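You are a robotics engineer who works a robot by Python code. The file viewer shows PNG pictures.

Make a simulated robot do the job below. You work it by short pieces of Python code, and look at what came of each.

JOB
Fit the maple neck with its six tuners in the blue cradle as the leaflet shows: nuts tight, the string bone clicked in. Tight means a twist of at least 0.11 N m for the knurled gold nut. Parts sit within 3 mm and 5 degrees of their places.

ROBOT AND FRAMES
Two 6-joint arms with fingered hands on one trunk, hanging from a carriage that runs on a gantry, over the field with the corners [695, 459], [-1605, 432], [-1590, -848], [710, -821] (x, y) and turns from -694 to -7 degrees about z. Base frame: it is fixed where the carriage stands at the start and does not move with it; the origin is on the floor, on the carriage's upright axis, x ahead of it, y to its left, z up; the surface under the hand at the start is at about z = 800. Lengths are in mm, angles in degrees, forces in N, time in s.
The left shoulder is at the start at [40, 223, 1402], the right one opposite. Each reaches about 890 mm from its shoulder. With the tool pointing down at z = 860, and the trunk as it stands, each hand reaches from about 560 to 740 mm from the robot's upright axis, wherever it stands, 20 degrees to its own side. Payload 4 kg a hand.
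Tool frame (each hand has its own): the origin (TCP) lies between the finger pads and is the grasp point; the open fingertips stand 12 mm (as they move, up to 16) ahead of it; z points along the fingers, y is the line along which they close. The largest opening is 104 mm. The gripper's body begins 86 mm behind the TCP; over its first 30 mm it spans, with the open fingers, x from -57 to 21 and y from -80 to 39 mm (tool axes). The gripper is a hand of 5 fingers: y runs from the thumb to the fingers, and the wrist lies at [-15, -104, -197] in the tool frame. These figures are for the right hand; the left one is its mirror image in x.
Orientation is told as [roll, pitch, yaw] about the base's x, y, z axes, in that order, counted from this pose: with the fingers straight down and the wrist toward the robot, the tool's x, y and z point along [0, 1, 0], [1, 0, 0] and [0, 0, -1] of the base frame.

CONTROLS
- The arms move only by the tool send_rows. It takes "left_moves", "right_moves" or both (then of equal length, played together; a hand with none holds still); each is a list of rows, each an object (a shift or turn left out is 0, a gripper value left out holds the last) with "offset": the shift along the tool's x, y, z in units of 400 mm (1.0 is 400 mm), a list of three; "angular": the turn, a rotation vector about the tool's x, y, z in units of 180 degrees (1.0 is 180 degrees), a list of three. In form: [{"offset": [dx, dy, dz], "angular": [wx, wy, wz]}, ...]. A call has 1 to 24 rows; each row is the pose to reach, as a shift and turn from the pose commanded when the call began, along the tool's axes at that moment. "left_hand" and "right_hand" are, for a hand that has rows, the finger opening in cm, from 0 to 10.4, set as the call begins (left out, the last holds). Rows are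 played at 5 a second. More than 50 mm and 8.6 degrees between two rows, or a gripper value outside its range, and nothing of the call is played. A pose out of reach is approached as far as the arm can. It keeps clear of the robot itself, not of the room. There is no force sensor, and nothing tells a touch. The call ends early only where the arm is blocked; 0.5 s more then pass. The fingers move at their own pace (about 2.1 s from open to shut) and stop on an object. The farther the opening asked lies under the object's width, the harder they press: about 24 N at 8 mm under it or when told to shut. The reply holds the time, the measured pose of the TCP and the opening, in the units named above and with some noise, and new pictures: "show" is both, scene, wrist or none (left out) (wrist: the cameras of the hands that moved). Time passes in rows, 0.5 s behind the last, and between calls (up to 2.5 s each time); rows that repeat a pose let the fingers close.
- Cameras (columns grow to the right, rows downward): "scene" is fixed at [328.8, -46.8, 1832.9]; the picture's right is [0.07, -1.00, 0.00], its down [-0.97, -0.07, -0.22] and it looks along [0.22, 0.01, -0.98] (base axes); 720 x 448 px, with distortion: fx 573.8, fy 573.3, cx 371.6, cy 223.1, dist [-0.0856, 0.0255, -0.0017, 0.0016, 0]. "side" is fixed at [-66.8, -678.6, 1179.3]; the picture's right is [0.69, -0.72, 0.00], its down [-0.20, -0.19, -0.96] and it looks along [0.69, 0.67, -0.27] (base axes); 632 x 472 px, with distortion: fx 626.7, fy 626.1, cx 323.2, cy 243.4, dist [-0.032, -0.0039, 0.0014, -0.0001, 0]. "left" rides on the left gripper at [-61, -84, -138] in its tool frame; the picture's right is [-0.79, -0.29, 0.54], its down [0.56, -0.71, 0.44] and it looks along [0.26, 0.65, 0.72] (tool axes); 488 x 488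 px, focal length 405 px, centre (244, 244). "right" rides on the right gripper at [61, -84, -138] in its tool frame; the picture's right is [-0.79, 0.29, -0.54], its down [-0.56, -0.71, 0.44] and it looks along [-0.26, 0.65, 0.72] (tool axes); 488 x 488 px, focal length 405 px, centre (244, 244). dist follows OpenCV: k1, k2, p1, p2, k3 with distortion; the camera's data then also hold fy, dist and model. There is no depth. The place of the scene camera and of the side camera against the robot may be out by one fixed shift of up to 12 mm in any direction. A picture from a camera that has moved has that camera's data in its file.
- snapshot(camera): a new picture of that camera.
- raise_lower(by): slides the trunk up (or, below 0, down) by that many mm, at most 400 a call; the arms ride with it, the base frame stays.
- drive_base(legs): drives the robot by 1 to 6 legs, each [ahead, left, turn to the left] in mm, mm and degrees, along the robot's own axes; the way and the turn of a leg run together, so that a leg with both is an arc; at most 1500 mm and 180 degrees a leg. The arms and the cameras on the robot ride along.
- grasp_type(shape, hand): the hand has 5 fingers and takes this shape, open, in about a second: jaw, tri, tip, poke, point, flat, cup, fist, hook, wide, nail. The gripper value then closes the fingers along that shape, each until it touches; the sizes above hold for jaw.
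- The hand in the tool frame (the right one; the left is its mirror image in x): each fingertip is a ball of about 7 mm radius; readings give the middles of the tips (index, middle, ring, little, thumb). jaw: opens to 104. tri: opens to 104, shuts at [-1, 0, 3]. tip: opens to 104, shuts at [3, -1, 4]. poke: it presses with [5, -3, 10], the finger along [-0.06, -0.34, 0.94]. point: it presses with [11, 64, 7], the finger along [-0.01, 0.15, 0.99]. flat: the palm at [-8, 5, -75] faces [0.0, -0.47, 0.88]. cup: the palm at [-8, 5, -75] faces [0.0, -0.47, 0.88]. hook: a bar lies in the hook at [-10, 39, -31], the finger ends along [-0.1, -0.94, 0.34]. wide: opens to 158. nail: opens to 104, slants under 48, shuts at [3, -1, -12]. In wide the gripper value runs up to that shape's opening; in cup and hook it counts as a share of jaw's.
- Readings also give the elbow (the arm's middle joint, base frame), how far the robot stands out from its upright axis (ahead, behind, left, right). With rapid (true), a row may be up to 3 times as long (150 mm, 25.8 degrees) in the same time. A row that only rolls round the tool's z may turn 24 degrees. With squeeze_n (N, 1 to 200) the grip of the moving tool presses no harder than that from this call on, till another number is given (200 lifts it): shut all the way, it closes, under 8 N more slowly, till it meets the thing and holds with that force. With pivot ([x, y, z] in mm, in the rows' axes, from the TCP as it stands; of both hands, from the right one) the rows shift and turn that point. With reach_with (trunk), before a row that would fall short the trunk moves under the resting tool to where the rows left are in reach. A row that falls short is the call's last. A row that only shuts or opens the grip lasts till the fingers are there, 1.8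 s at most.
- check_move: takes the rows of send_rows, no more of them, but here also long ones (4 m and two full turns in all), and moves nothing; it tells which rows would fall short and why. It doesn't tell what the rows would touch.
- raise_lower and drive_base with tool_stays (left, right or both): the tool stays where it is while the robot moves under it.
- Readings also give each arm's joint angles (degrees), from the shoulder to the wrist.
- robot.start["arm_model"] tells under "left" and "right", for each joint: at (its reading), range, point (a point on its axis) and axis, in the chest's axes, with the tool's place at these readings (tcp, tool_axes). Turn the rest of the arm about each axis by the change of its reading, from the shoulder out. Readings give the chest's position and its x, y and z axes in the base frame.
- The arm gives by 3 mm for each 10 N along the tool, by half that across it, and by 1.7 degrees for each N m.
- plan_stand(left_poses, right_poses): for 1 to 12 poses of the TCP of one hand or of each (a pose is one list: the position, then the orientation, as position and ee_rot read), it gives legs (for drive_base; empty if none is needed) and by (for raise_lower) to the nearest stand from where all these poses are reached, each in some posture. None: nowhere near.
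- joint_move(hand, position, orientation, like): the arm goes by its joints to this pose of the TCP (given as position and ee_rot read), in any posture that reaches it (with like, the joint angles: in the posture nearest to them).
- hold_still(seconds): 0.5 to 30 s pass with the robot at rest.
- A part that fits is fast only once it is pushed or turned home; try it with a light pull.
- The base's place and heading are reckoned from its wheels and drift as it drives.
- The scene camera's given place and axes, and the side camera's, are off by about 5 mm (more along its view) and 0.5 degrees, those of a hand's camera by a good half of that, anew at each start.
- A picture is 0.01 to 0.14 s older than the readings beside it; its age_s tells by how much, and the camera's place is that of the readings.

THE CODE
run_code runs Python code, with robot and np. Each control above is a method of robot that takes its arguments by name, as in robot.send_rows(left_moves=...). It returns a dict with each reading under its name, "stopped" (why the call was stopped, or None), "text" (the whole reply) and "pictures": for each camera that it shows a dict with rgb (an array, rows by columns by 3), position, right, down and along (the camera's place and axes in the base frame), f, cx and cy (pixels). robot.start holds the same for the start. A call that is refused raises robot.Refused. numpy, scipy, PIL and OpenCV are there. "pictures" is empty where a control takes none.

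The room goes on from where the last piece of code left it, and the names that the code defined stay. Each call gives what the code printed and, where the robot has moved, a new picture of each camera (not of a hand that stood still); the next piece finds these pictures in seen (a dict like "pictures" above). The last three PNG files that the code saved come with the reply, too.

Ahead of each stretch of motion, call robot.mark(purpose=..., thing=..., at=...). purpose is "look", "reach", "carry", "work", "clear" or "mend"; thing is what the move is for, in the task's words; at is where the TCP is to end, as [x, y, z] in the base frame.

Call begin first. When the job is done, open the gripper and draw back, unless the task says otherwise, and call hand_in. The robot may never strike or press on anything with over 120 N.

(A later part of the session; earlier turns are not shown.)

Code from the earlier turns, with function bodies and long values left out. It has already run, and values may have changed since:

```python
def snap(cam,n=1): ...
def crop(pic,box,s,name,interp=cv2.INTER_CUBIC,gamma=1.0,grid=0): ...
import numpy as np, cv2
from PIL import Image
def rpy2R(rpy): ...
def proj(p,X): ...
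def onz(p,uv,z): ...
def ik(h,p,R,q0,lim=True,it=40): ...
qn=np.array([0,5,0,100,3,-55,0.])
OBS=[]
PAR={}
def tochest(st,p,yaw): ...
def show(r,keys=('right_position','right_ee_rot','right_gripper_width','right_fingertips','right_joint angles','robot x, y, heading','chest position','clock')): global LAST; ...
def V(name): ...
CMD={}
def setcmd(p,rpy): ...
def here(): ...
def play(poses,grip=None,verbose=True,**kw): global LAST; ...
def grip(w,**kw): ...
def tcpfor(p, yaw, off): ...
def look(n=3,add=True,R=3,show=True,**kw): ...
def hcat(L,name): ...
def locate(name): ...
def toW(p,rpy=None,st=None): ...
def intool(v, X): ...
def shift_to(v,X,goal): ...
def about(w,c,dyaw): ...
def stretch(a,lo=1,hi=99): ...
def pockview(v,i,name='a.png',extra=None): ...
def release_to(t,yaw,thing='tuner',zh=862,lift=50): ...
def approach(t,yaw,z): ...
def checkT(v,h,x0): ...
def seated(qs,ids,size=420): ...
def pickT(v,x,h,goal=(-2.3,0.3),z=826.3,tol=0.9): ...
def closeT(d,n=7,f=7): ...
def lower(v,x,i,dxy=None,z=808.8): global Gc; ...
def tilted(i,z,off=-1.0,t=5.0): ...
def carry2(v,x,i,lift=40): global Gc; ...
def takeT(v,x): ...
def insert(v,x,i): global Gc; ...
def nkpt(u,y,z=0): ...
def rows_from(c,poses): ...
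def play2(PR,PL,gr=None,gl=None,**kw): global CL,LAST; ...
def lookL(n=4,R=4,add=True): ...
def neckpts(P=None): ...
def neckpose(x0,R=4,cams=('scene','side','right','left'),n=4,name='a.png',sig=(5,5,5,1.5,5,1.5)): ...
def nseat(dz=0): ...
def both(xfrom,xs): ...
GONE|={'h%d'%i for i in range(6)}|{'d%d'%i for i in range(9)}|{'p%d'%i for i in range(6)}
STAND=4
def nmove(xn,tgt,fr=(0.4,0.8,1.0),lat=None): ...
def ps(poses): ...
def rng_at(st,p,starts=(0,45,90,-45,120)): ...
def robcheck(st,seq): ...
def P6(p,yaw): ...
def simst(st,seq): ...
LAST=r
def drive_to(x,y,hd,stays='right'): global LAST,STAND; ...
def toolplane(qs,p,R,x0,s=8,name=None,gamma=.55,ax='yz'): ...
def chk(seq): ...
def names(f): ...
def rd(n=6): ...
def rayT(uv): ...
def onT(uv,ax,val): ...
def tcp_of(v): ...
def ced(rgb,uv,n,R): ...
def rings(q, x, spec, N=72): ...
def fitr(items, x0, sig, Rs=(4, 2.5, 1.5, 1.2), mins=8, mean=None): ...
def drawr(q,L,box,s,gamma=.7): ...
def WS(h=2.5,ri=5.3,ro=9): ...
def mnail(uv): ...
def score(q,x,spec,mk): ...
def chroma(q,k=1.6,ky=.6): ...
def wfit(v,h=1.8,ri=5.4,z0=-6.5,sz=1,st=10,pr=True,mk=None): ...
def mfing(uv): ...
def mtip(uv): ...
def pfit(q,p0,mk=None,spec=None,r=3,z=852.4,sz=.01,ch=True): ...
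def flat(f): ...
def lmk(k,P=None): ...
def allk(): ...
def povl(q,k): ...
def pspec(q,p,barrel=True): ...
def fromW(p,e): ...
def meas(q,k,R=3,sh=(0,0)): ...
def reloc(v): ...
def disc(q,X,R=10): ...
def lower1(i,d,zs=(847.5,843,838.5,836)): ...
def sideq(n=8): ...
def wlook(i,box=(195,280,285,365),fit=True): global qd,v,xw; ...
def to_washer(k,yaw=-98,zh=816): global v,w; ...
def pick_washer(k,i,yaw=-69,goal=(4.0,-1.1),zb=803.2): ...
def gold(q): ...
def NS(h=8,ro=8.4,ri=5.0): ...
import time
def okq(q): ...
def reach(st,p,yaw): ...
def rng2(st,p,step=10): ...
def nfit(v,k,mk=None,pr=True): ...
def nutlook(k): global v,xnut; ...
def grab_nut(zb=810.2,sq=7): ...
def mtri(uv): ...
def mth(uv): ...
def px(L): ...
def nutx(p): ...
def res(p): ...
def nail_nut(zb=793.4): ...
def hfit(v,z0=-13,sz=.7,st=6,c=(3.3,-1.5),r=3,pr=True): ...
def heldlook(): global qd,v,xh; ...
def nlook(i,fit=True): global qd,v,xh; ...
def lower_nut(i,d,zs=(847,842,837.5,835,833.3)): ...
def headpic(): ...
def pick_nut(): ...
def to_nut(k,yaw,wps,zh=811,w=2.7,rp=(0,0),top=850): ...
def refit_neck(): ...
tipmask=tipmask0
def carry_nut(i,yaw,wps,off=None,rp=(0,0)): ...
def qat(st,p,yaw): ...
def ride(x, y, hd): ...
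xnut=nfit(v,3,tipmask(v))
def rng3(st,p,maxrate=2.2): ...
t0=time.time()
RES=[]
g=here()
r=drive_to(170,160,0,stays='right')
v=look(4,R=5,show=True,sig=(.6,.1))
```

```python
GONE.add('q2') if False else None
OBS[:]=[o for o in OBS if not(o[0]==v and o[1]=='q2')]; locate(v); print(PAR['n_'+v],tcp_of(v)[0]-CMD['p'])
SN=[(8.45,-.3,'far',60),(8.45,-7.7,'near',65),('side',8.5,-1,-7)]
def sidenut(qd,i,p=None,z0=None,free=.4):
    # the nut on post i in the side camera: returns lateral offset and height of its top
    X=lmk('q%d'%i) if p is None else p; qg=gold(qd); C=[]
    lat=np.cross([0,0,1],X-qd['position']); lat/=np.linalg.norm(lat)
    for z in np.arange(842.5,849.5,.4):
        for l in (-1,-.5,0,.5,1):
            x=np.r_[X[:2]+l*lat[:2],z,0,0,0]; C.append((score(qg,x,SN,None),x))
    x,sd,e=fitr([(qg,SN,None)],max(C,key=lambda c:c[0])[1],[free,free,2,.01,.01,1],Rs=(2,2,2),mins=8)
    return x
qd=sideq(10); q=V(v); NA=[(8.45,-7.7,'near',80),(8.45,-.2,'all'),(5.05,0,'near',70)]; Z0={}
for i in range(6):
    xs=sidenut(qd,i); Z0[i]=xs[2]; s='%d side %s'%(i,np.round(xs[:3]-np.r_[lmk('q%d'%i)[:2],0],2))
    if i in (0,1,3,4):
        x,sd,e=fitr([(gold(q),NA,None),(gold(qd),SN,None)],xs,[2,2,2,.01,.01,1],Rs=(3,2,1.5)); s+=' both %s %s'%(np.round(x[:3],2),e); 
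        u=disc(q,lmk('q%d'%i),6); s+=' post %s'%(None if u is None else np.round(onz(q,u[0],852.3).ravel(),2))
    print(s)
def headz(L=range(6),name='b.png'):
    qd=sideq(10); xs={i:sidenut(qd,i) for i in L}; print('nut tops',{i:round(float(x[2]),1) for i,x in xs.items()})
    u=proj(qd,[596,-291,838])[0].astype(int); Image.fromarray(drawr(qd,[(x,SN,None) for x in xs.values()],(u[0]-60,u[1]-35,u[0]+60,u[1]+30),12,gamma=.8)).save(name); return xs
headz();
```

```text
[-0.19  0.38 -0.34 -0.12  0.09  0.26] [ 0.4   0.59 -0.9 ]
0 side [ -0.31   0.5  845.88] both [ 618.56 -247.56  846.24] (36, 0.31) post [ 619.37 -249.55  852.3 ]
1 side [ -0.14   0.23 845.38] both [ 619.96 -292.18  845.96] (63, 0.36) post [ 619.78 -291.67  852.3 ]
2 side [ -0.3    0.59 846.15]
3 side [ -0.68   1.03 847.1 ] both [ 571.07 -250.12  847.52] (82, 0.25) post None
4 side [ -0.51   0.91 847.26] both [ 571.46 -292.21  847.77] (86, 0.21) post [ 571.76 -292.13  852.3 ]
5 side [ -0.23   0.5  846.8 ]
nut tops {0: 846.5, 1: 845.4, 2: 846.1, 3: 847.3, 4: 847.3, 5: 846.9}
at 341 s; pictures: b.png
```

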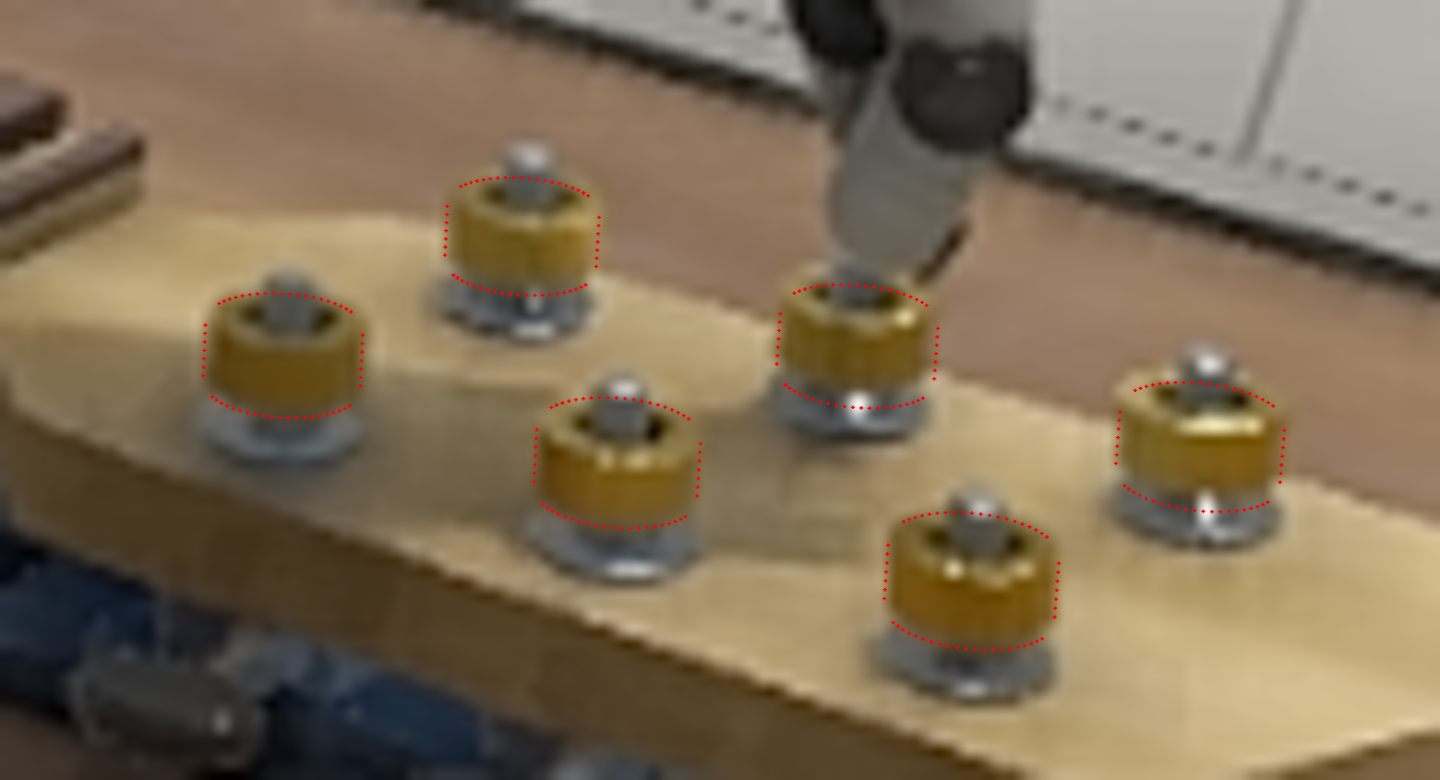

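```python
for i,d in {0:(619.2,-249.3),1:(619.8,-291.7),2:(619.9,-333.4),3:(571.1,-249.8),4:(571.6,-291.9),5:(572.1,-333.4)}.items(): PAR['q%d'%i][:]=d
GT=np.array([-1.9,-.3,0]); ET=np.array([0.,0.])
def rollrows(p,y0,y1,step=23.5):
    n=int(np.ceil(abs(y1-y0)/step)); return [np.r_[p,CMD['rpy'][:2]*0,y] for y in np.linspace(y0,y1,n+1)[1:]]
i=3; yaw=105; p=tcpfor(lmk('q3'),yaw,GT)[:2]; g=here()
P=[np.r_[p,875,0,0,g[5]+7]]+rollrows(np.r_[p,875],g[5]+7,yaw-10)+[np.r_[p,867,0,0,yaw-3],np.r_[p,861,0,0,yaw],np.r_[p,859,0,0,yaw]]
print(len(P),chk(P))
def twistrows(tot,step,dz):
    n=int(np.ceil((tot-8)/step)); A=np.r_[8,np.linspace(8,tot,n+1)[1:]]
    return [{'offset':[0,0,float(dz)/400],'angular':[0,0,float(((a+180)%360-180)/180)]} for a in A]
robot.mark(purpose='reach',thing='knurled gold nut',at=[float(p[0]),float(p[1]),859])
play(P,grip=2.2)
def tlook(i,z=None,side=True):
    global v,xnut
    v=look(4,R=4,show=False,sig=(.6,.1)); locate(v); q=V(v); mk=tipmask(v); X=lmk('q%d'%i); z=z or 847.6; qg=gold(q); C=[]
    qg['rgb'][...,1]*=3*70/np.asarray(q['rgb'])[300:360,200:250].mean()
    for dx in np.arange(-3,3.1,.5):
        for dy in np.arange(-3,3.1,.5):
            x=np.r_[X[:2]+[dx,dy],z,0,0,0]; C.append((score(qg,x,NA,mk),x))
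    xnut,sd,e=fitr([(qg,NA,mk)],max(C,key=lambda c:c[0])[1],[3,3,.01,.01,.01,1],Rs=(2.5,1.5,1.2),mins=6)
    print(v,[o[1] for o in OBS if o[0]==v],'nut-post',xnut[:2]-X[:2],e,'in tool',intool(v,xnut[:3]),'tcp-cmd',tcp_of(v)[0]-CMD['p'])
    a=drawr(q,[(xnut,NA,mk)],(175,275,285,375),7,gamma=.6)
    qd=sideq(8); u=proj(qd,X-[0,0,10])[0].astype(int); b=crop(qd,(u[0]-28,u[1]-28,u[0]+28,u[1]+22),14,None,gamma=.7); hcat([a,b],'a.png')
tlook(3)
try: print(robot.check_move(right_moves=twistrows(235,15,1.5),pivot=[float(GT[0]),float(GT[1]),0])['text'][:400])
except Exception as e: print('ERR',e)
```

```text
11 every row is in reach
t346.2 rows11 cmd [ 569.19 -250.    859.      0.      0.    105.  ] err [-0.86 -0.07 -1.5 ] [ 0.15 -0.17 -0.4 ] w 21.8 tips [[7.5, 18.1, 4.4], [-10.3, 18.3, 3.9], [0.3, -19.5, 3.4]] chest [172.4, 157.3, 1386.8] m 10.4
v108 ['e0', 'e2', 'e3', 'e4'] nut-post [0.84 0.76] (28, 0.39) in tool [-2.12 -0.04 10.14] tcp-cmd [ 0.68  0.43 -1.27]
right hand would fall short: row 14, 15, 16, 17 (row 14: joint 5 at its end (1 is at the shoulder); short by 4.0 mm and 147.0 degrees; another posture of the arm reaches the last pose; with reach_with the robot looks for a place from which the rows are in reach)
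right fingertips at the last pose, as now bent (base frame): [[567.0, -269.0, 853.0], [554.0, -259.0, 853.0], [558.0, -229.0, 912.0], [54
at 346 s; pictures: scene, right, side, a.png
```

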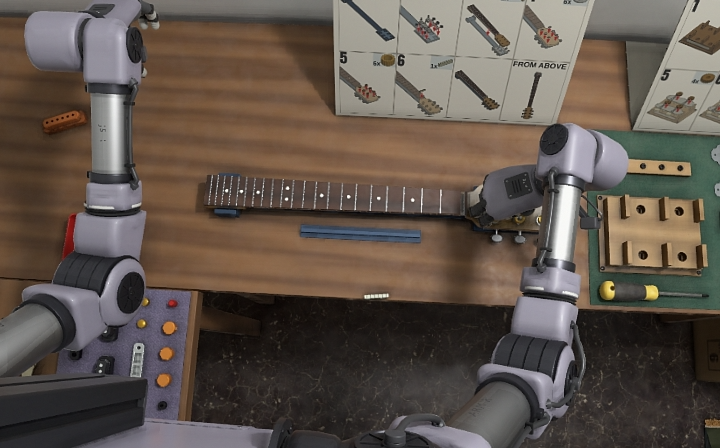

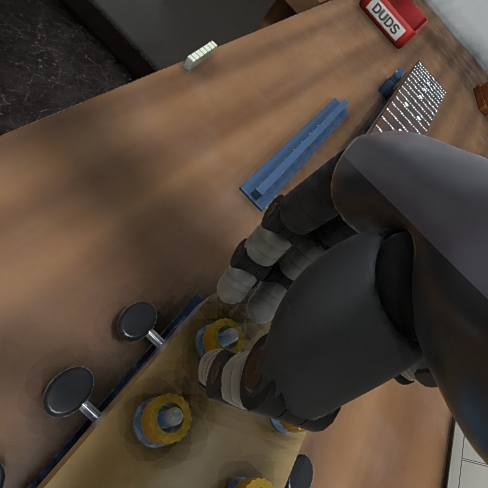

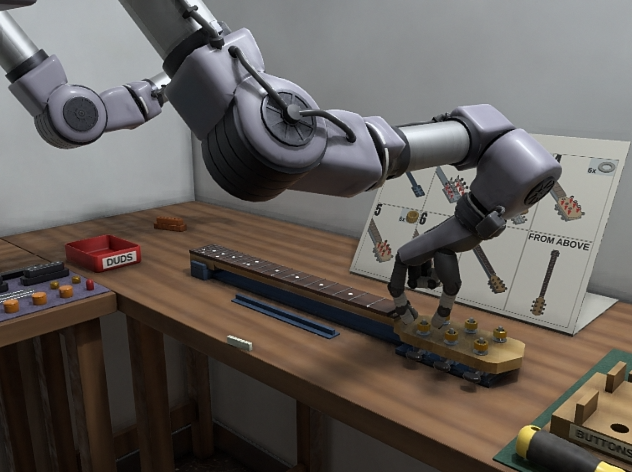

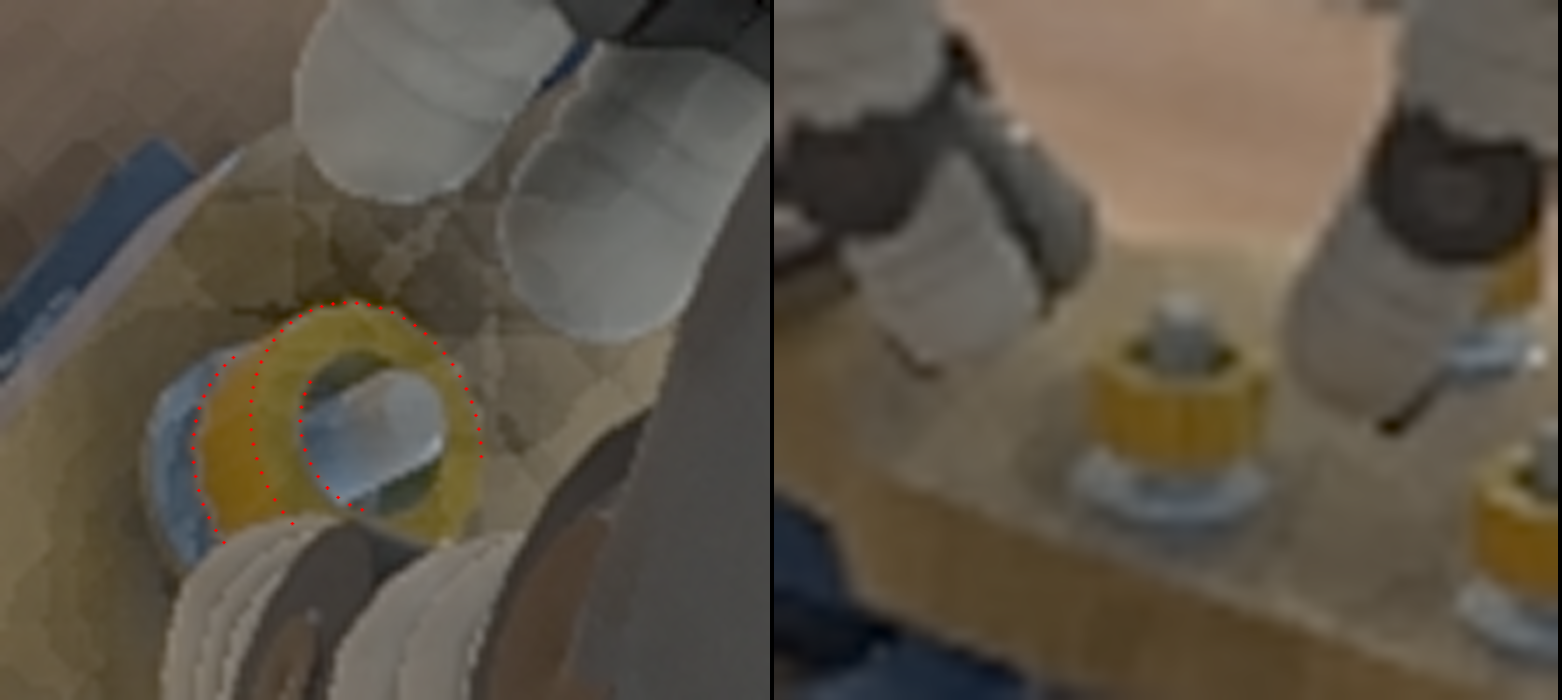

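```python
def twistrows(tot,step,dz):
    n=int(np.ceil((tot-8)/step)); A=np.r_[8,np.linspace(8,tot,n+1)[1:]]
    return [{'offset':[0,0,float(dz)/400],'angular':[0,0,float(a/180)]} for a in A]
for tot in (179,235):
    try: print(tot,robot.check_move(right_moves=twistrows(tot,15,12),pivot=[float(GT[0]),float(GT[1]),0])['text'][:300])
    except Exception as e: print('ERR',e)
```

```text
179 every row is in reach
right fingertips at the last pose, as now bent (base frame): [[586.0, -265.0, 842.0], [569.0, -270.0, 842.0], [547.0, -250.0, 901.0], [531.0, -251.0, 908.0], [569.0, -231.0, 843.0]]
235 every row is in reach
right fingertips at the last pose, as now bent (base frame): [[567.0, -269.0, 842.0], [554.0, -259.0, 842.0], [558.0, -229.0, 901.0], [548.0, -216.0, 908.0], [586.0, -237.0, 843.0]]
at 346 s; pictures: scene, side
```

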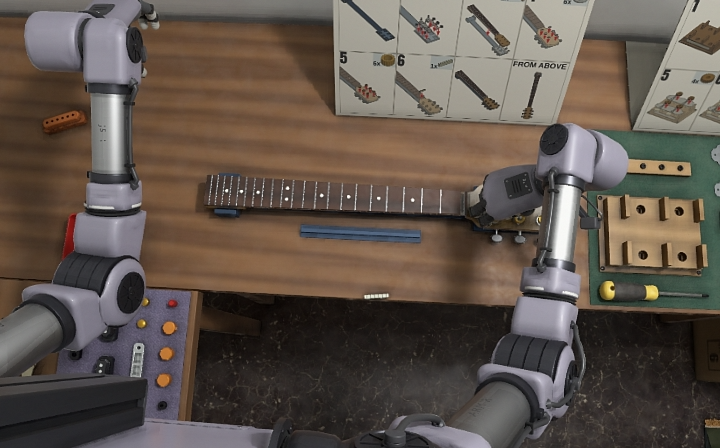

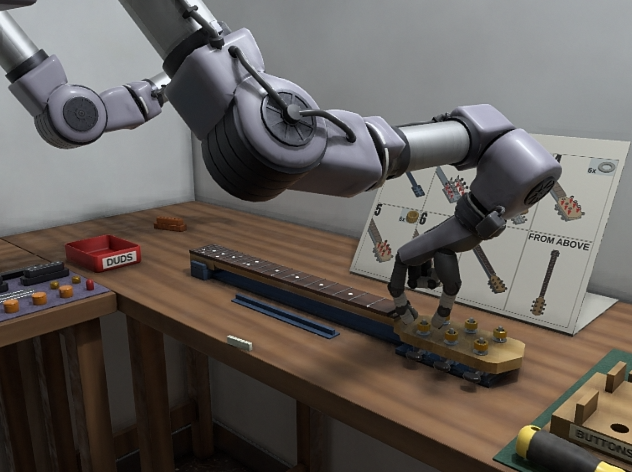

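```python
def raw(rows,end,**kw):
    global LAST
    r=robot.send_rows(right_moves=rows,**kw); LAST=r; setcmd(end[:3],end[3:])
    e=toW(r['right_position'])-CMD['p']; ey=(r['right_ee_rot'][2]-CMD['rpy'][2]+180)%360-180; T=r['right_fingertips']
    print('t%.1f'%r['clock'],'yaw',round(end[5]),'z',round(end[2],1),'err',np.round(e,1),np.round([r['right_ee_rot'][0],r['right_ee_rot'][1],ey],1),'w',r['right_gripper_width'],'tips',[T[k] for k in (0,1,4)])
    if r['stopped'] or np.abs(e).max()>8 or abs(ey)>4: print(r['text']); raise RuntimeError('stopped or short')
    return r
def twist(tot,step=15,dz=0.,**kw):
    g=here(); c=g[:3]+rpy2R(g[3:])@GT; end=np.r_[tcpfor(c,g[5]-tot,GT)-[0,0,dz],g[3:5],g[5]-tot]
    return raw(twistrows(tot,step,dz),end,pivot=[float(GT[0]),float(GT[1]),0],**kw)
g=here()+shift_to(v,xnut[:3],GT[:2])*.7
robot.mark(purpose='reach',thing='knurled gold nut',at=[float(g[0]),float(g[1]),848])
play([np.r_[g[:2],z,g[3:]] for z in (853,849.5,848.5)]); grip(0,squeeze_n=8)
robot.mark(purpose='work',thing='knurled gold nut',at=[float(g[0]),float(g[1]),847])
twist(165,15,1.5)
v=look(4,R=4,show=False); q=V(v); X=lmk('q3')
a=crop(q,(175,275,285,375),7,None,gamma=.6); qd=sideq(8); u=proj(qd,X-[0,0,10])[0].astype(int); b=crop(qd,(u[0]-28,u[1]-28,u[0]+28,u[1]+22),14,None,gamma=.7); hcat([a,b],'a.png')
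```

```text
in tool [-2.12 -0.04 10.14] shift [0.14 0.31 0.  ]
t347.1 rows3 cmd [ 569.29 -249.79  848.5     0.      0.    105.  ] err [ 0.54  1.11 -0.3 ] [ 0.22 -0.04  0.3 ] w 21.8 tips [[7.5, 18.1, 4.4], [-10.3, 18.3, 3.9], [0.3, -19.5, 3.4]] chest [172.4, 157.4, 1386.8] m 10.9
t348.2 rows1 cmd [ 569.29 -249.79  848.5     0.      0.    105.  ] err [-0.17 -0.79 -1.1 ] [ 0.12 -0.07  0.3 ] w 8.5 tips [[6.0, 10.2, 3.6], [-9.8, 11.3, 4.1], [0.4, -14.5, 2.9]] chest [172.4, 157.2, 1386.8] m 11.3
t351.3 yaw -60 z 847.0 err [ 0.6 -1.  -0.1] [ 0.2 -0.2 -0.1] w 8.6 tips [[6.0, 10.2, 3.6], [-9.7, 10.5, 4.1], [0.4, -14.5, 2.9]]
at 351 s; pictures: scene, right, side, a.png
```

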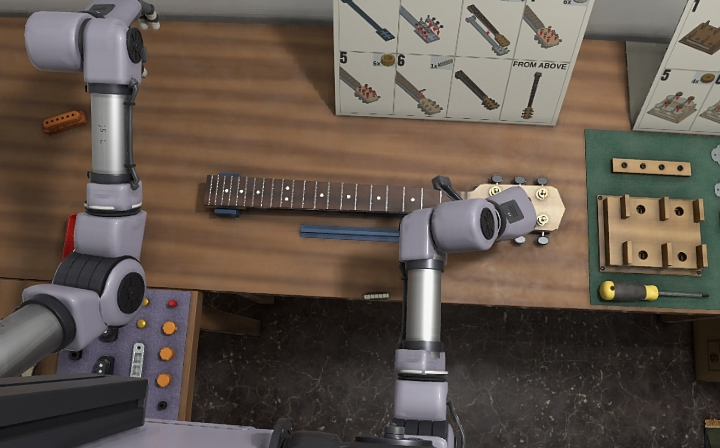

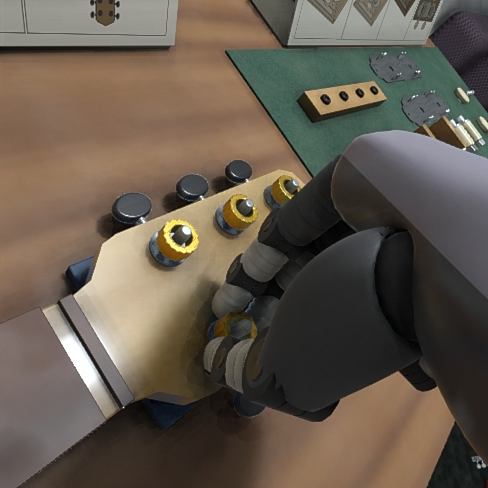

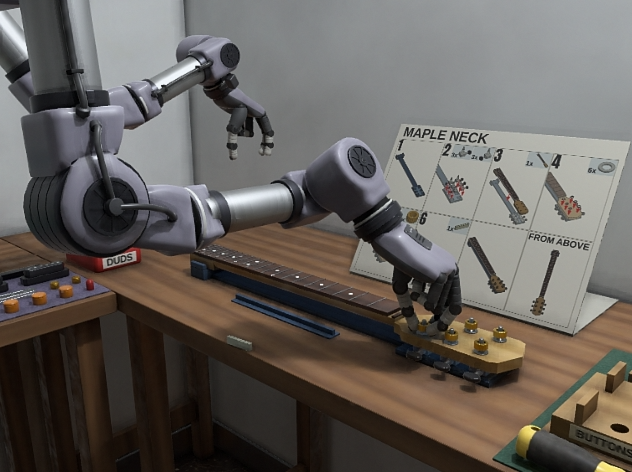

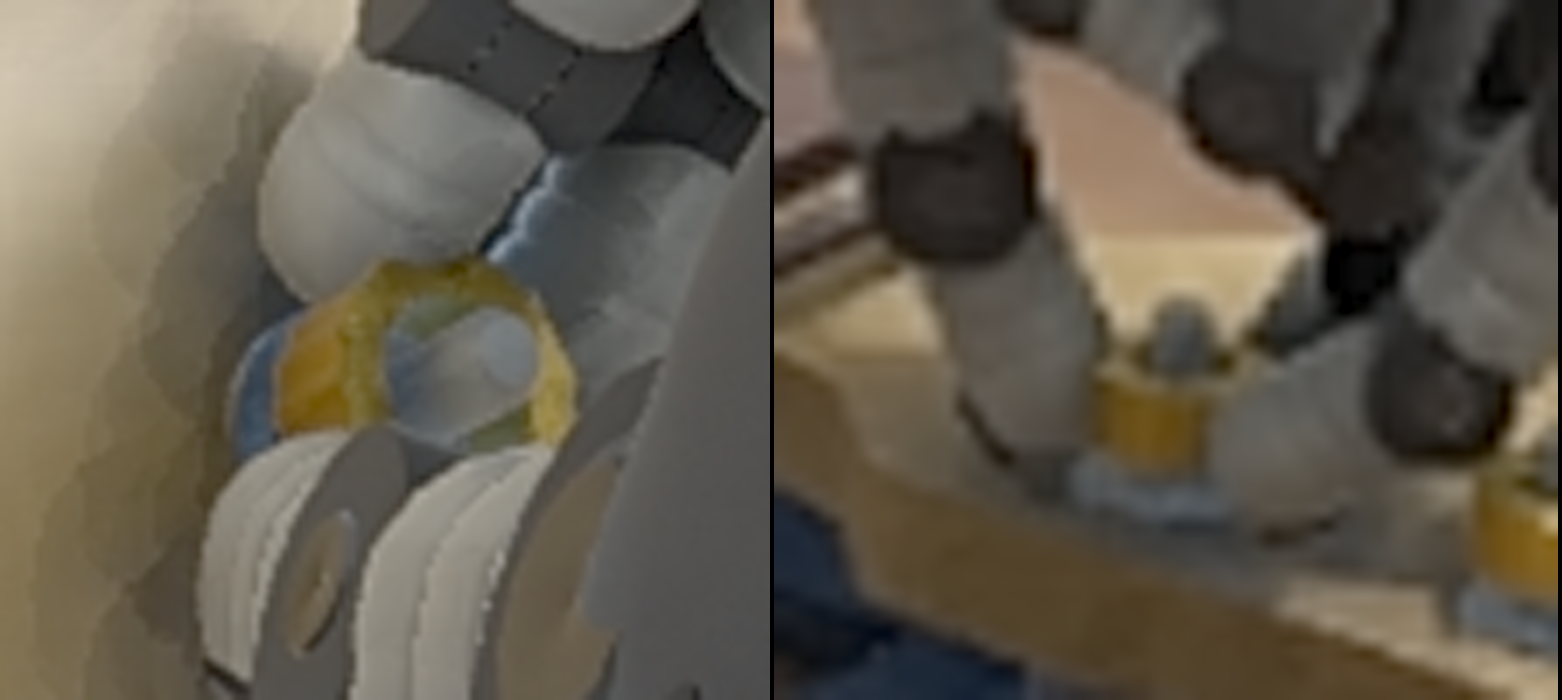

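```python
def rowsU(P):
    # rows for upright poses, with the roll not wrapped at 180 degrees
    g=here(); R=rpy2R(g[3:]); return [{'offset':[float(a) for a in R.T@(w[:3]-g[:3])/400],'angular':[0,0,float((g[5]-w[5])/180)]} for w in P]
def back(c,yaw1,z1,zc=857.):
    # c: the nut's centre in commanded coordinates
    g=here(); rp=g[3:5]; p1=tcpfor(np.r_[c[:2],0],yaw1,GT)[:2]; pm=c[:2]; sg=np.sign(yaw1-g[5])
    P=[np.r_[(g[:2]+pm)/2,zc-3,rp,g[5]+sg*3],np.r_[pm,zc,rp,g[5]+sg*11]]
    n=int(np.ceil(abs(yaw1-sg*11-P[-1][5])/23.5)); P+=[np.r_[pm,zc,rp,y] for y in np.linspace(P[-1][5],yaw1-sg*11,n+1)[1:]]
    P+=[np.r_[p1,zc-1,rp,yaw1-sg*3],np.r_[p1,(zc+z1)/2-1,rp,yaw1],np.r_[p1,z1,rp,yaw1]]
    return raw(rowsU(P),P[-1])
def centre(): g=here(); return g[:3]+rpy2R(g[3:])@GT
twist(70,15,0); c=centre(); grip(2.2); back(c,105,848.0)
tlook(3,846.6); headz([3,4]);
```

```text
t353.4 yaw -130 z 847.0 err [ 0.1 -1.   0.7] [-0.2 -0.2  0. ] w 6.8 tips [[6.0, 10.2, 3.6], [-9.7, 10.5, 4.1], [0.4, -14.5, 2.9]]
t354.9 rows1 cmd [ 572.46 -251.03  847.      0.      0.   -130.  ] err [-1.64  0.55 -0.7 ] [ 0.12  0.29 -0.  ] w 21.2 tips [[7.0, 18.7, 3.3], [-9.5, 18.5, 4.1], [0.6, -19.2, 2.7]] chest [172.3, 157.3, 1386.8] m 5.7
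t358.9 yaw 105 z 848.0 err [-0.3 -0.3 -1.9] [ 0.1 -0.2  0.2] w 21.5 tips [[7.0, 18.7, 3.3], [-9.5, 18.5, 4.1], [0.6, -19.2, 2.7]]
v110 ['e3', 'e4', 'e5'] nut-post [-0.04  0.96] (35, 0.23) in tool [-1.83  0.55  0.32] tcp-cmd [ 0.15 -0.07 -1.08]
nut tops {3: 845.3, 4: 846.1}
at 359 s; pictures: scene, right, side, a.png, b.png
```

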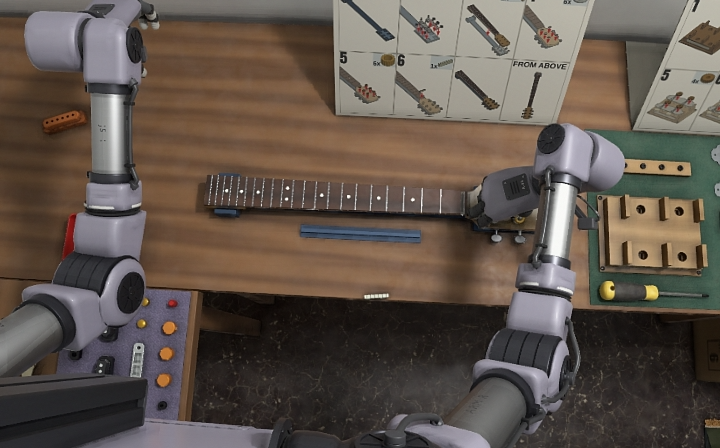

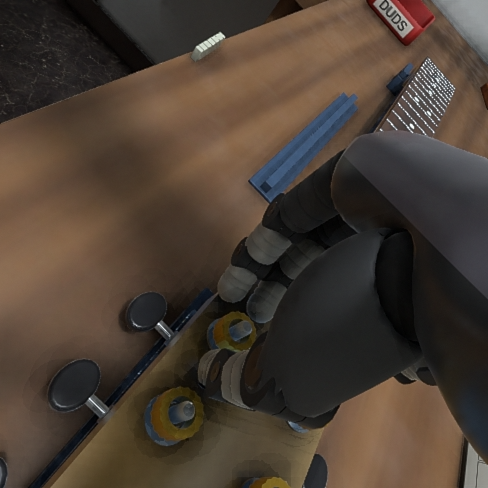

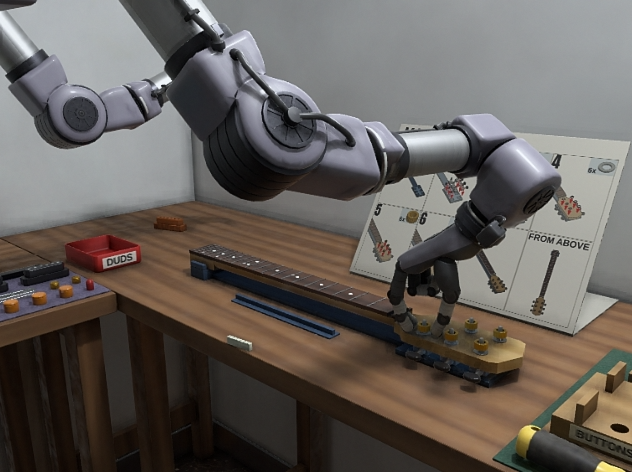

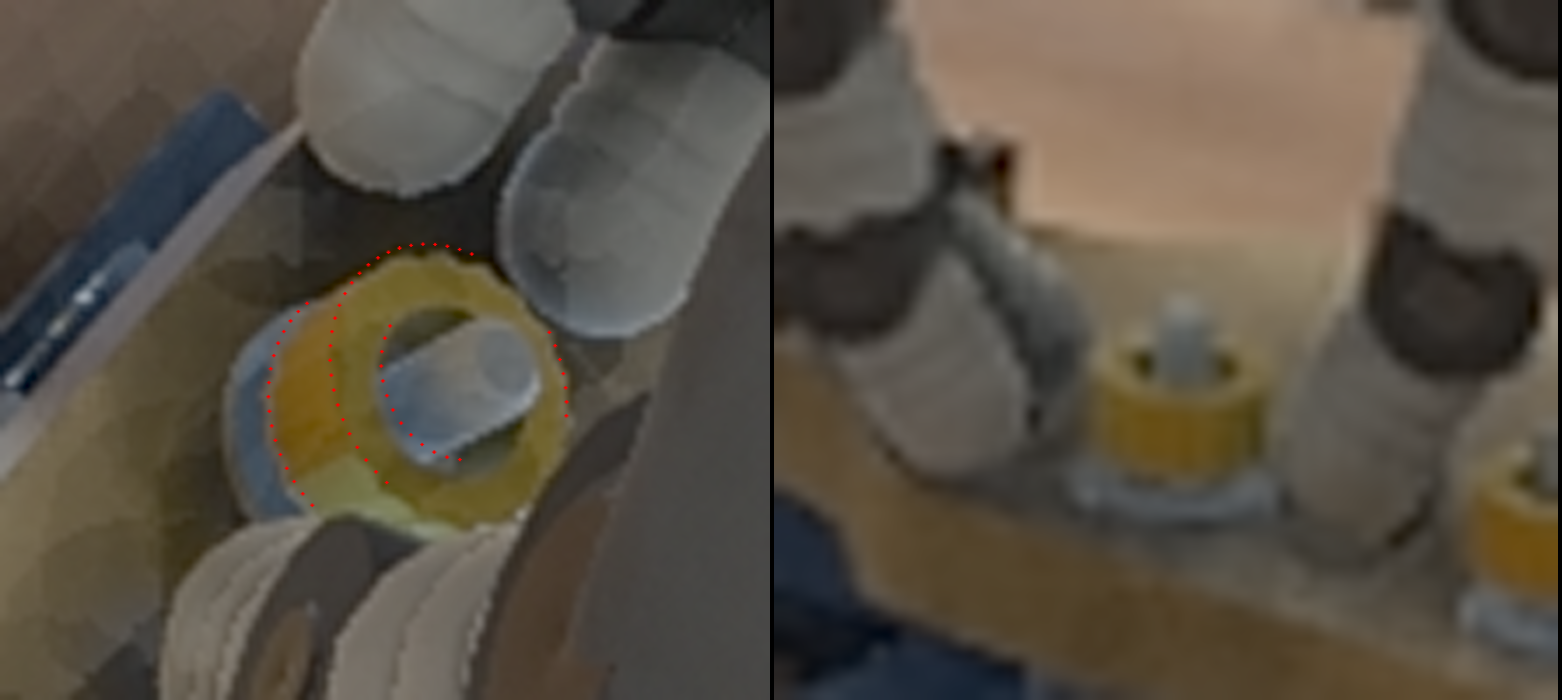

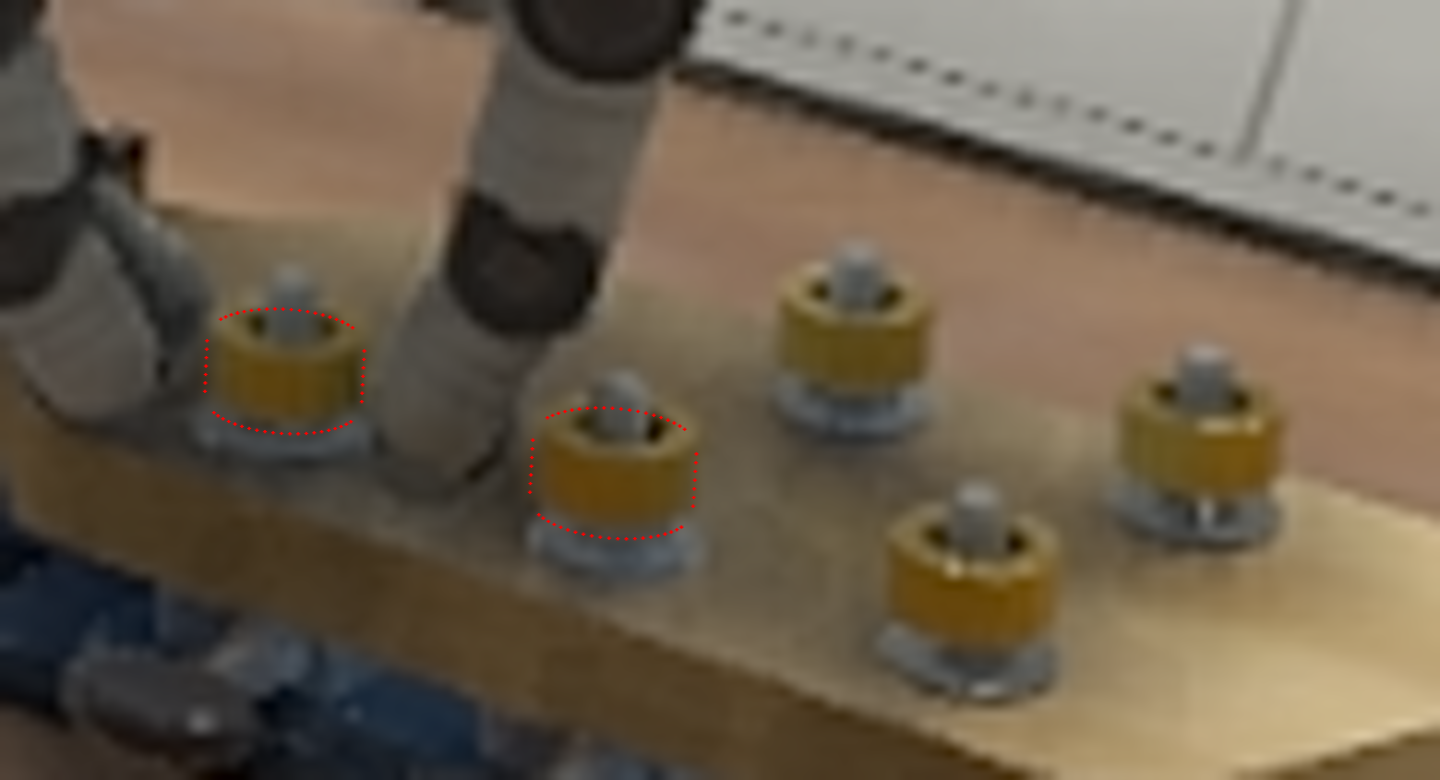

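```python
def ndepth(i,v):
    # hand camera: how far the post stands out over the nut
    q=V(v); mk=tipmask(v); X=lmk('q%d'%i)
    xp,sd,e1=pfit(q,X,None,[('side',3,-1.2,-4.5),(2.0,0,'all'),(3,-.8,'far',70)],r=2,z=X[2]); qg=gold(q); qg['rgb'][...,1]*=3*70/np.asarray(q['rgb'])[300:360,200:250].mean()
    zs=np.arange(842.5,849,.1); S=[score(qg,np.r_[xp[:2],z,0,0,0],NA,mk) for z in zs]; z=zs[int(np.argmax(S))]
    print('post',np.round(xp[:2]-X[:2],2),e1,'nut top',round(z,1)); return np.r_[xp[:2],z,0,0,0],xp,mk
def dlook(i):
    global v,xnut
    v=look(4,R=4,show=False,sig=(.6,.1)); locate(v); q=V(v); xnut,xp,mk=ndepth(i,v); X=lmk('q%d'%i)
    print('in tool',intool(v,xnut[:3]),'tcp-cmd',tcp_of(v)[0]-CMD['p'])
    a=drawr(q,[(xnut,NA,mk),(xp,[('side',3,-1.2,-4.5),(2.0,0,'all')],None)],(190,285,280,370),8.2,gamma=.6)
    qd=sideq(8); u=proj(qd,X-[0,0,10])[0].astype(int); b=crop(qd,(u[0]-28,u[1]-28,u[0]+28,u[1]+22),14,None,gamma=.7); hcat([a,b],'a.png')
ndepth(3,'v108'); ndepth(3,'v110')
grip(0,squeeze_n=8); twist(235,16,1.0); c=centre(); grip(2.2); back(c,105,847.6); dlook(3)
```

```text
post [1.05 0.83] (18, 0.1) nut top 847.2
post [0.47 0.37] (17, 0.13) nut top 846.8
t360.0 rows1 cmd [ 569.29 -249.79  848.      0.      0.    105.  ] err [-0.47  0.01 -2.  ] [0.26 0.17 0.2 ] w 8.6 tips [[6.3, 9.8, 5.0], [-10.4, 9.8, 3.7], [-0.1, -15.4, 2.6]] chest [172.3, 157.4, 1386.8] m 11.3
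t364.2 yaw -130 z 847.0 err [-0.1 -1.6  0.8] [-0.1 -0.2 -0.1] w 6.8 tips [[6.3, 9.8, 5.0], [-10.2, 8.8, 5.4], [0.7, -14.2, 2.5]]
t365.9 rows1 cmd [ 572.46 -251.03  847.      0.      0.   -130.  ] err [-0.34 -0.05 -0.4 ] [-0.01  0.14 -0.1 ] w 23.3 tips [[7.3, 18.6, 4.0], [-10.6, 18.0, 4.2], [1.0, -19.0, 3.0]] chest [172.4, 157.3, 1386.8] m 5.7
t370.0 yaw 105 z 847.6 err [-0.2 -0.3  0.1] [ 0.  -0.1 -0.1] w 23.0 tips [[7.3, 18.6, 4.0], [-10.6, 18.0, 4.2], [-0.5, -19.4, 3.2]]
post [-0.06 -0.53] (18, 0.14) nut top 845.8
in tool [-2.51 -0.92  0.61] tcp-cmd [-0.91 -0.29 -1.18]
at 370 s; pictures: scene, side, a.png
```

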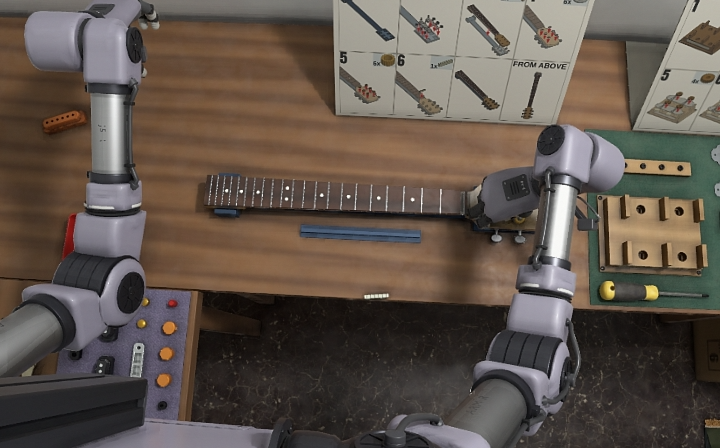

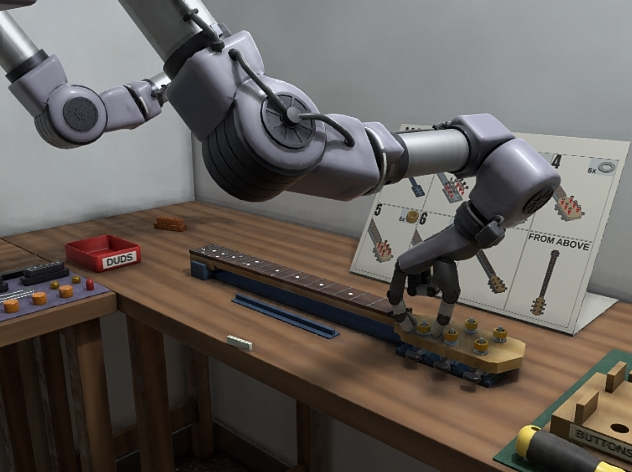

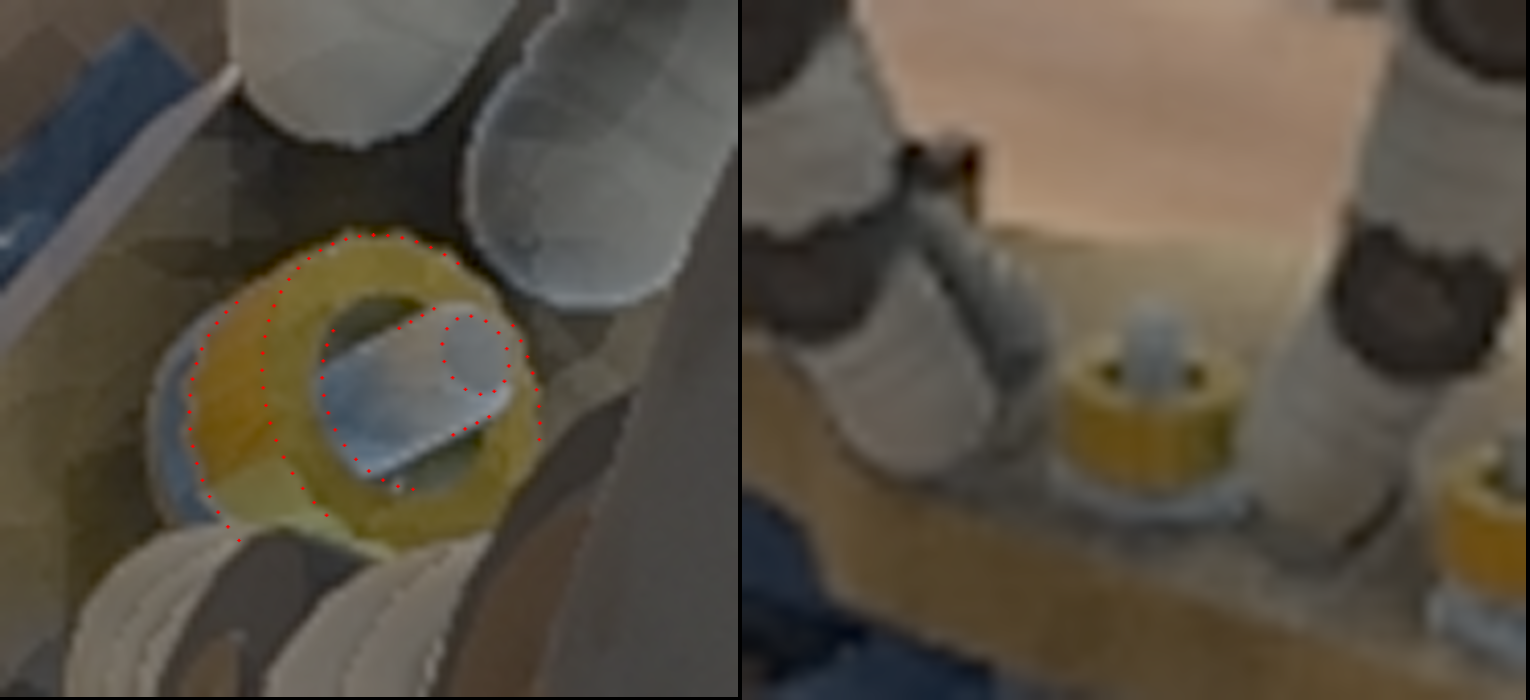

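```python
import inspect
robot.mark(purpose='work',thing='gold nut on post 3',at=[569.3,-249.8,846.6])
grip(0,squeeze_n=8); twist(235,16,1.0); c=centre(); grip(2.2); back(c,105,847.2); dlook(3)
```

```text
t371.3 rows1 cmd [ 569.29 -249.79  847.6     0.      0.    105.  ] err [-0.16  0.21  0.2 ] [ 0.19  0.05 -0.1 ] w 10.1 tips [[5.9, 9.1, 3.8], [-9.7, 9.8, 4.6], [0.5, -15.6, 3.3]] chest [172.3, 157.4, 1386.8] m 11.3
t375.6 yaw -130 z 846.6 err [ 0.5 -0.  -0.4] [0.  0.  0.5] w 9.3 tips [[6.6, 9.4, 3.5], [-9.7, 9.8, 4.6], [1.2, -13.8, 3.0]]
t377.1 rows1 cmd [ 572.46 -251.03  846.6     0.      0.   -130.  ] err [ 0.46  0.05 -1.1 ] [0.  0.  0.5] w 24.0 tips [[7.2, 17.8, 2.7], [-9.9, 17.0, 3.2], [0.5, -18.6, 3.3]] chest [172.3, 157.3, 1386.8] m 5.8
t380.6 yaw 105 z 847.2 err [ 0.5  0.1 -0.9] [-0.1 -0.1  0.1] w 23.9 tips [[7.2, 17.8, 2.7], [-9.9, 17.0, 3.2], [0.5, -18.6, 3.3]]
post [0.67 0.23] (22, 0.1) nut top 844.8
in tool [-2.11 -0.78  1.03] tcp-cmd [ 0.25  0.42 -1.37]
at 381 s; pictures: scene, side, a.png
```

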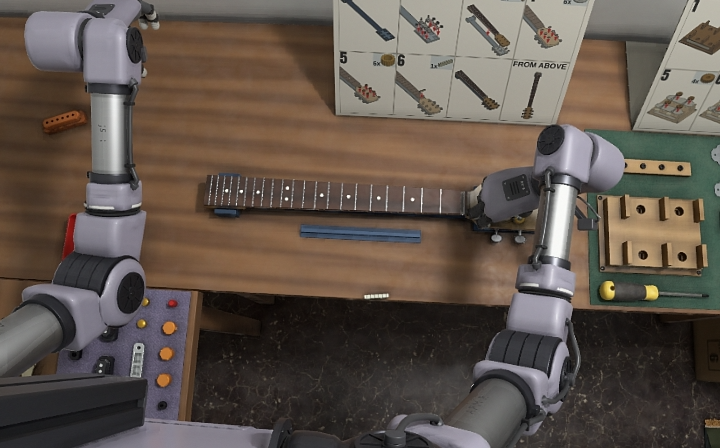

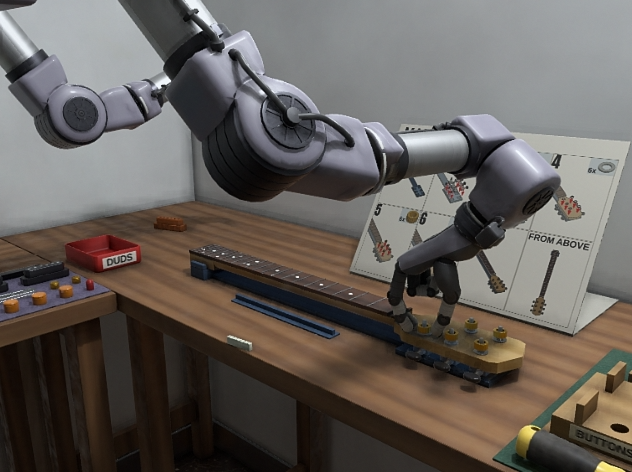

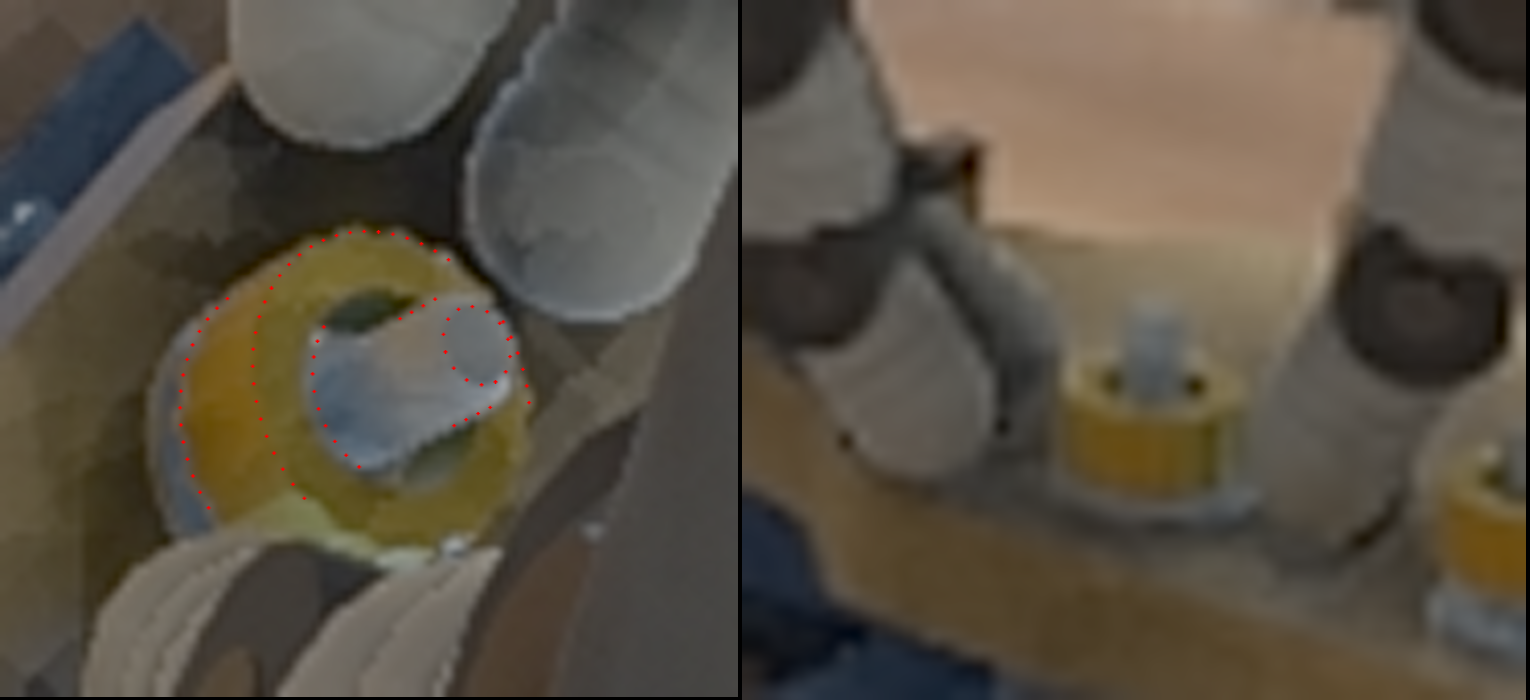

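```python
robot.mark(purpose='work',thing='gold nut on post 3',at=[569.3,-249.8,846.6])
grip(0,squeeze_n=20); va=snap('right'); r=twist(235,16,0.6); print(r['text']); vb=snap('right')
print(type(va))
def asimg(v): 
    return V(v) if isinstance(v,str) else v
hcat([crop(asimg(va),(180,275,290,380),6,None,gamma=.6),crop(asimg(vb),(180,275,290,380),6,None,gamma=.6)],'a.png'); headpic()
```

```text
t382.0 rows1 cmd [ 569.29 -249.79  847.2     0.      0.    105.  ] err [ 0.24  0.31 -0.8 ] [0.1  0.03 0.1 ] w 11.1 tips [[5.6, 10.6, 3.7], [-10.6, 11.5, 4.0], [-0.4, -16.2, 2.1]] chest [172.3, 157.4, 1386.8] m 11.4
t385.7 yaw -130 z 846.6 err [-0.4 -1.6 -0.2] [ 0.3 -0.2  0.2] w 7.7 tips [[6.4, 9.2, 3.7], [-9.9, 10.4, 3.1], [-0.7, -13.1, 1.5]]
clock: 385.7
left_position: [783.6, 351.6, 996.6]
left_ee_rot: [0.0, -0.1, 0.9]
left_gripper_width: 70.2
left_shape: tri
left_fingertips: [[-8.8, 42.0, 4.1], [10.3, 41.5, 2.8], [25.5, -7.4, -55.8], [42.0, -9.8, -62.6], [0.5, -43.8, 3.4]]
left_joint angles: [25.4, -11.7, 0.0, 88.1, -12.2, -76.5, 1.1]
left_elbow: [382.8, 308.6, 1094.2]
right_position: [573.1, -252.5, 846.4]
right_ee_rot: [0.3, -0.2, -129.8]
right_gripper_width: 7.7
right_shape: tri
right_fingertips: [[6.4, 9.2, 3.7], [-9.9, 10.4, 3.1], [-27.5, -4.0, -66.2], [-43.3, -7.6, -69.9], [-0.7, -13.1, 1.5]]
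right_joint angles: [13.5, 5.0, 0.0, 72.8, -25.2, -108.6, 124.4]
right_elbow: [320.9, -95.8, 1059.4]
right joints allow a turn about the tool's z of: [10.0, -250.0]
trunk travel left (down, up): [-561.0, 239.0]
robot x, y, heading: [172.3, 154.6, -0.1]
stands out: [683.0, 94.0, 288.0, 451.0]
chest position: [172.3, 157.2, 1386.8]
chest axes: [[1.0, 0.0012, -0.0001], [-0.0012, 1.0, -0.0001], [0.0001, 0.0001, 1.0]]
<class 'dict'>
at 386 s; pictures: scene, right, side, a.png, b.png
```

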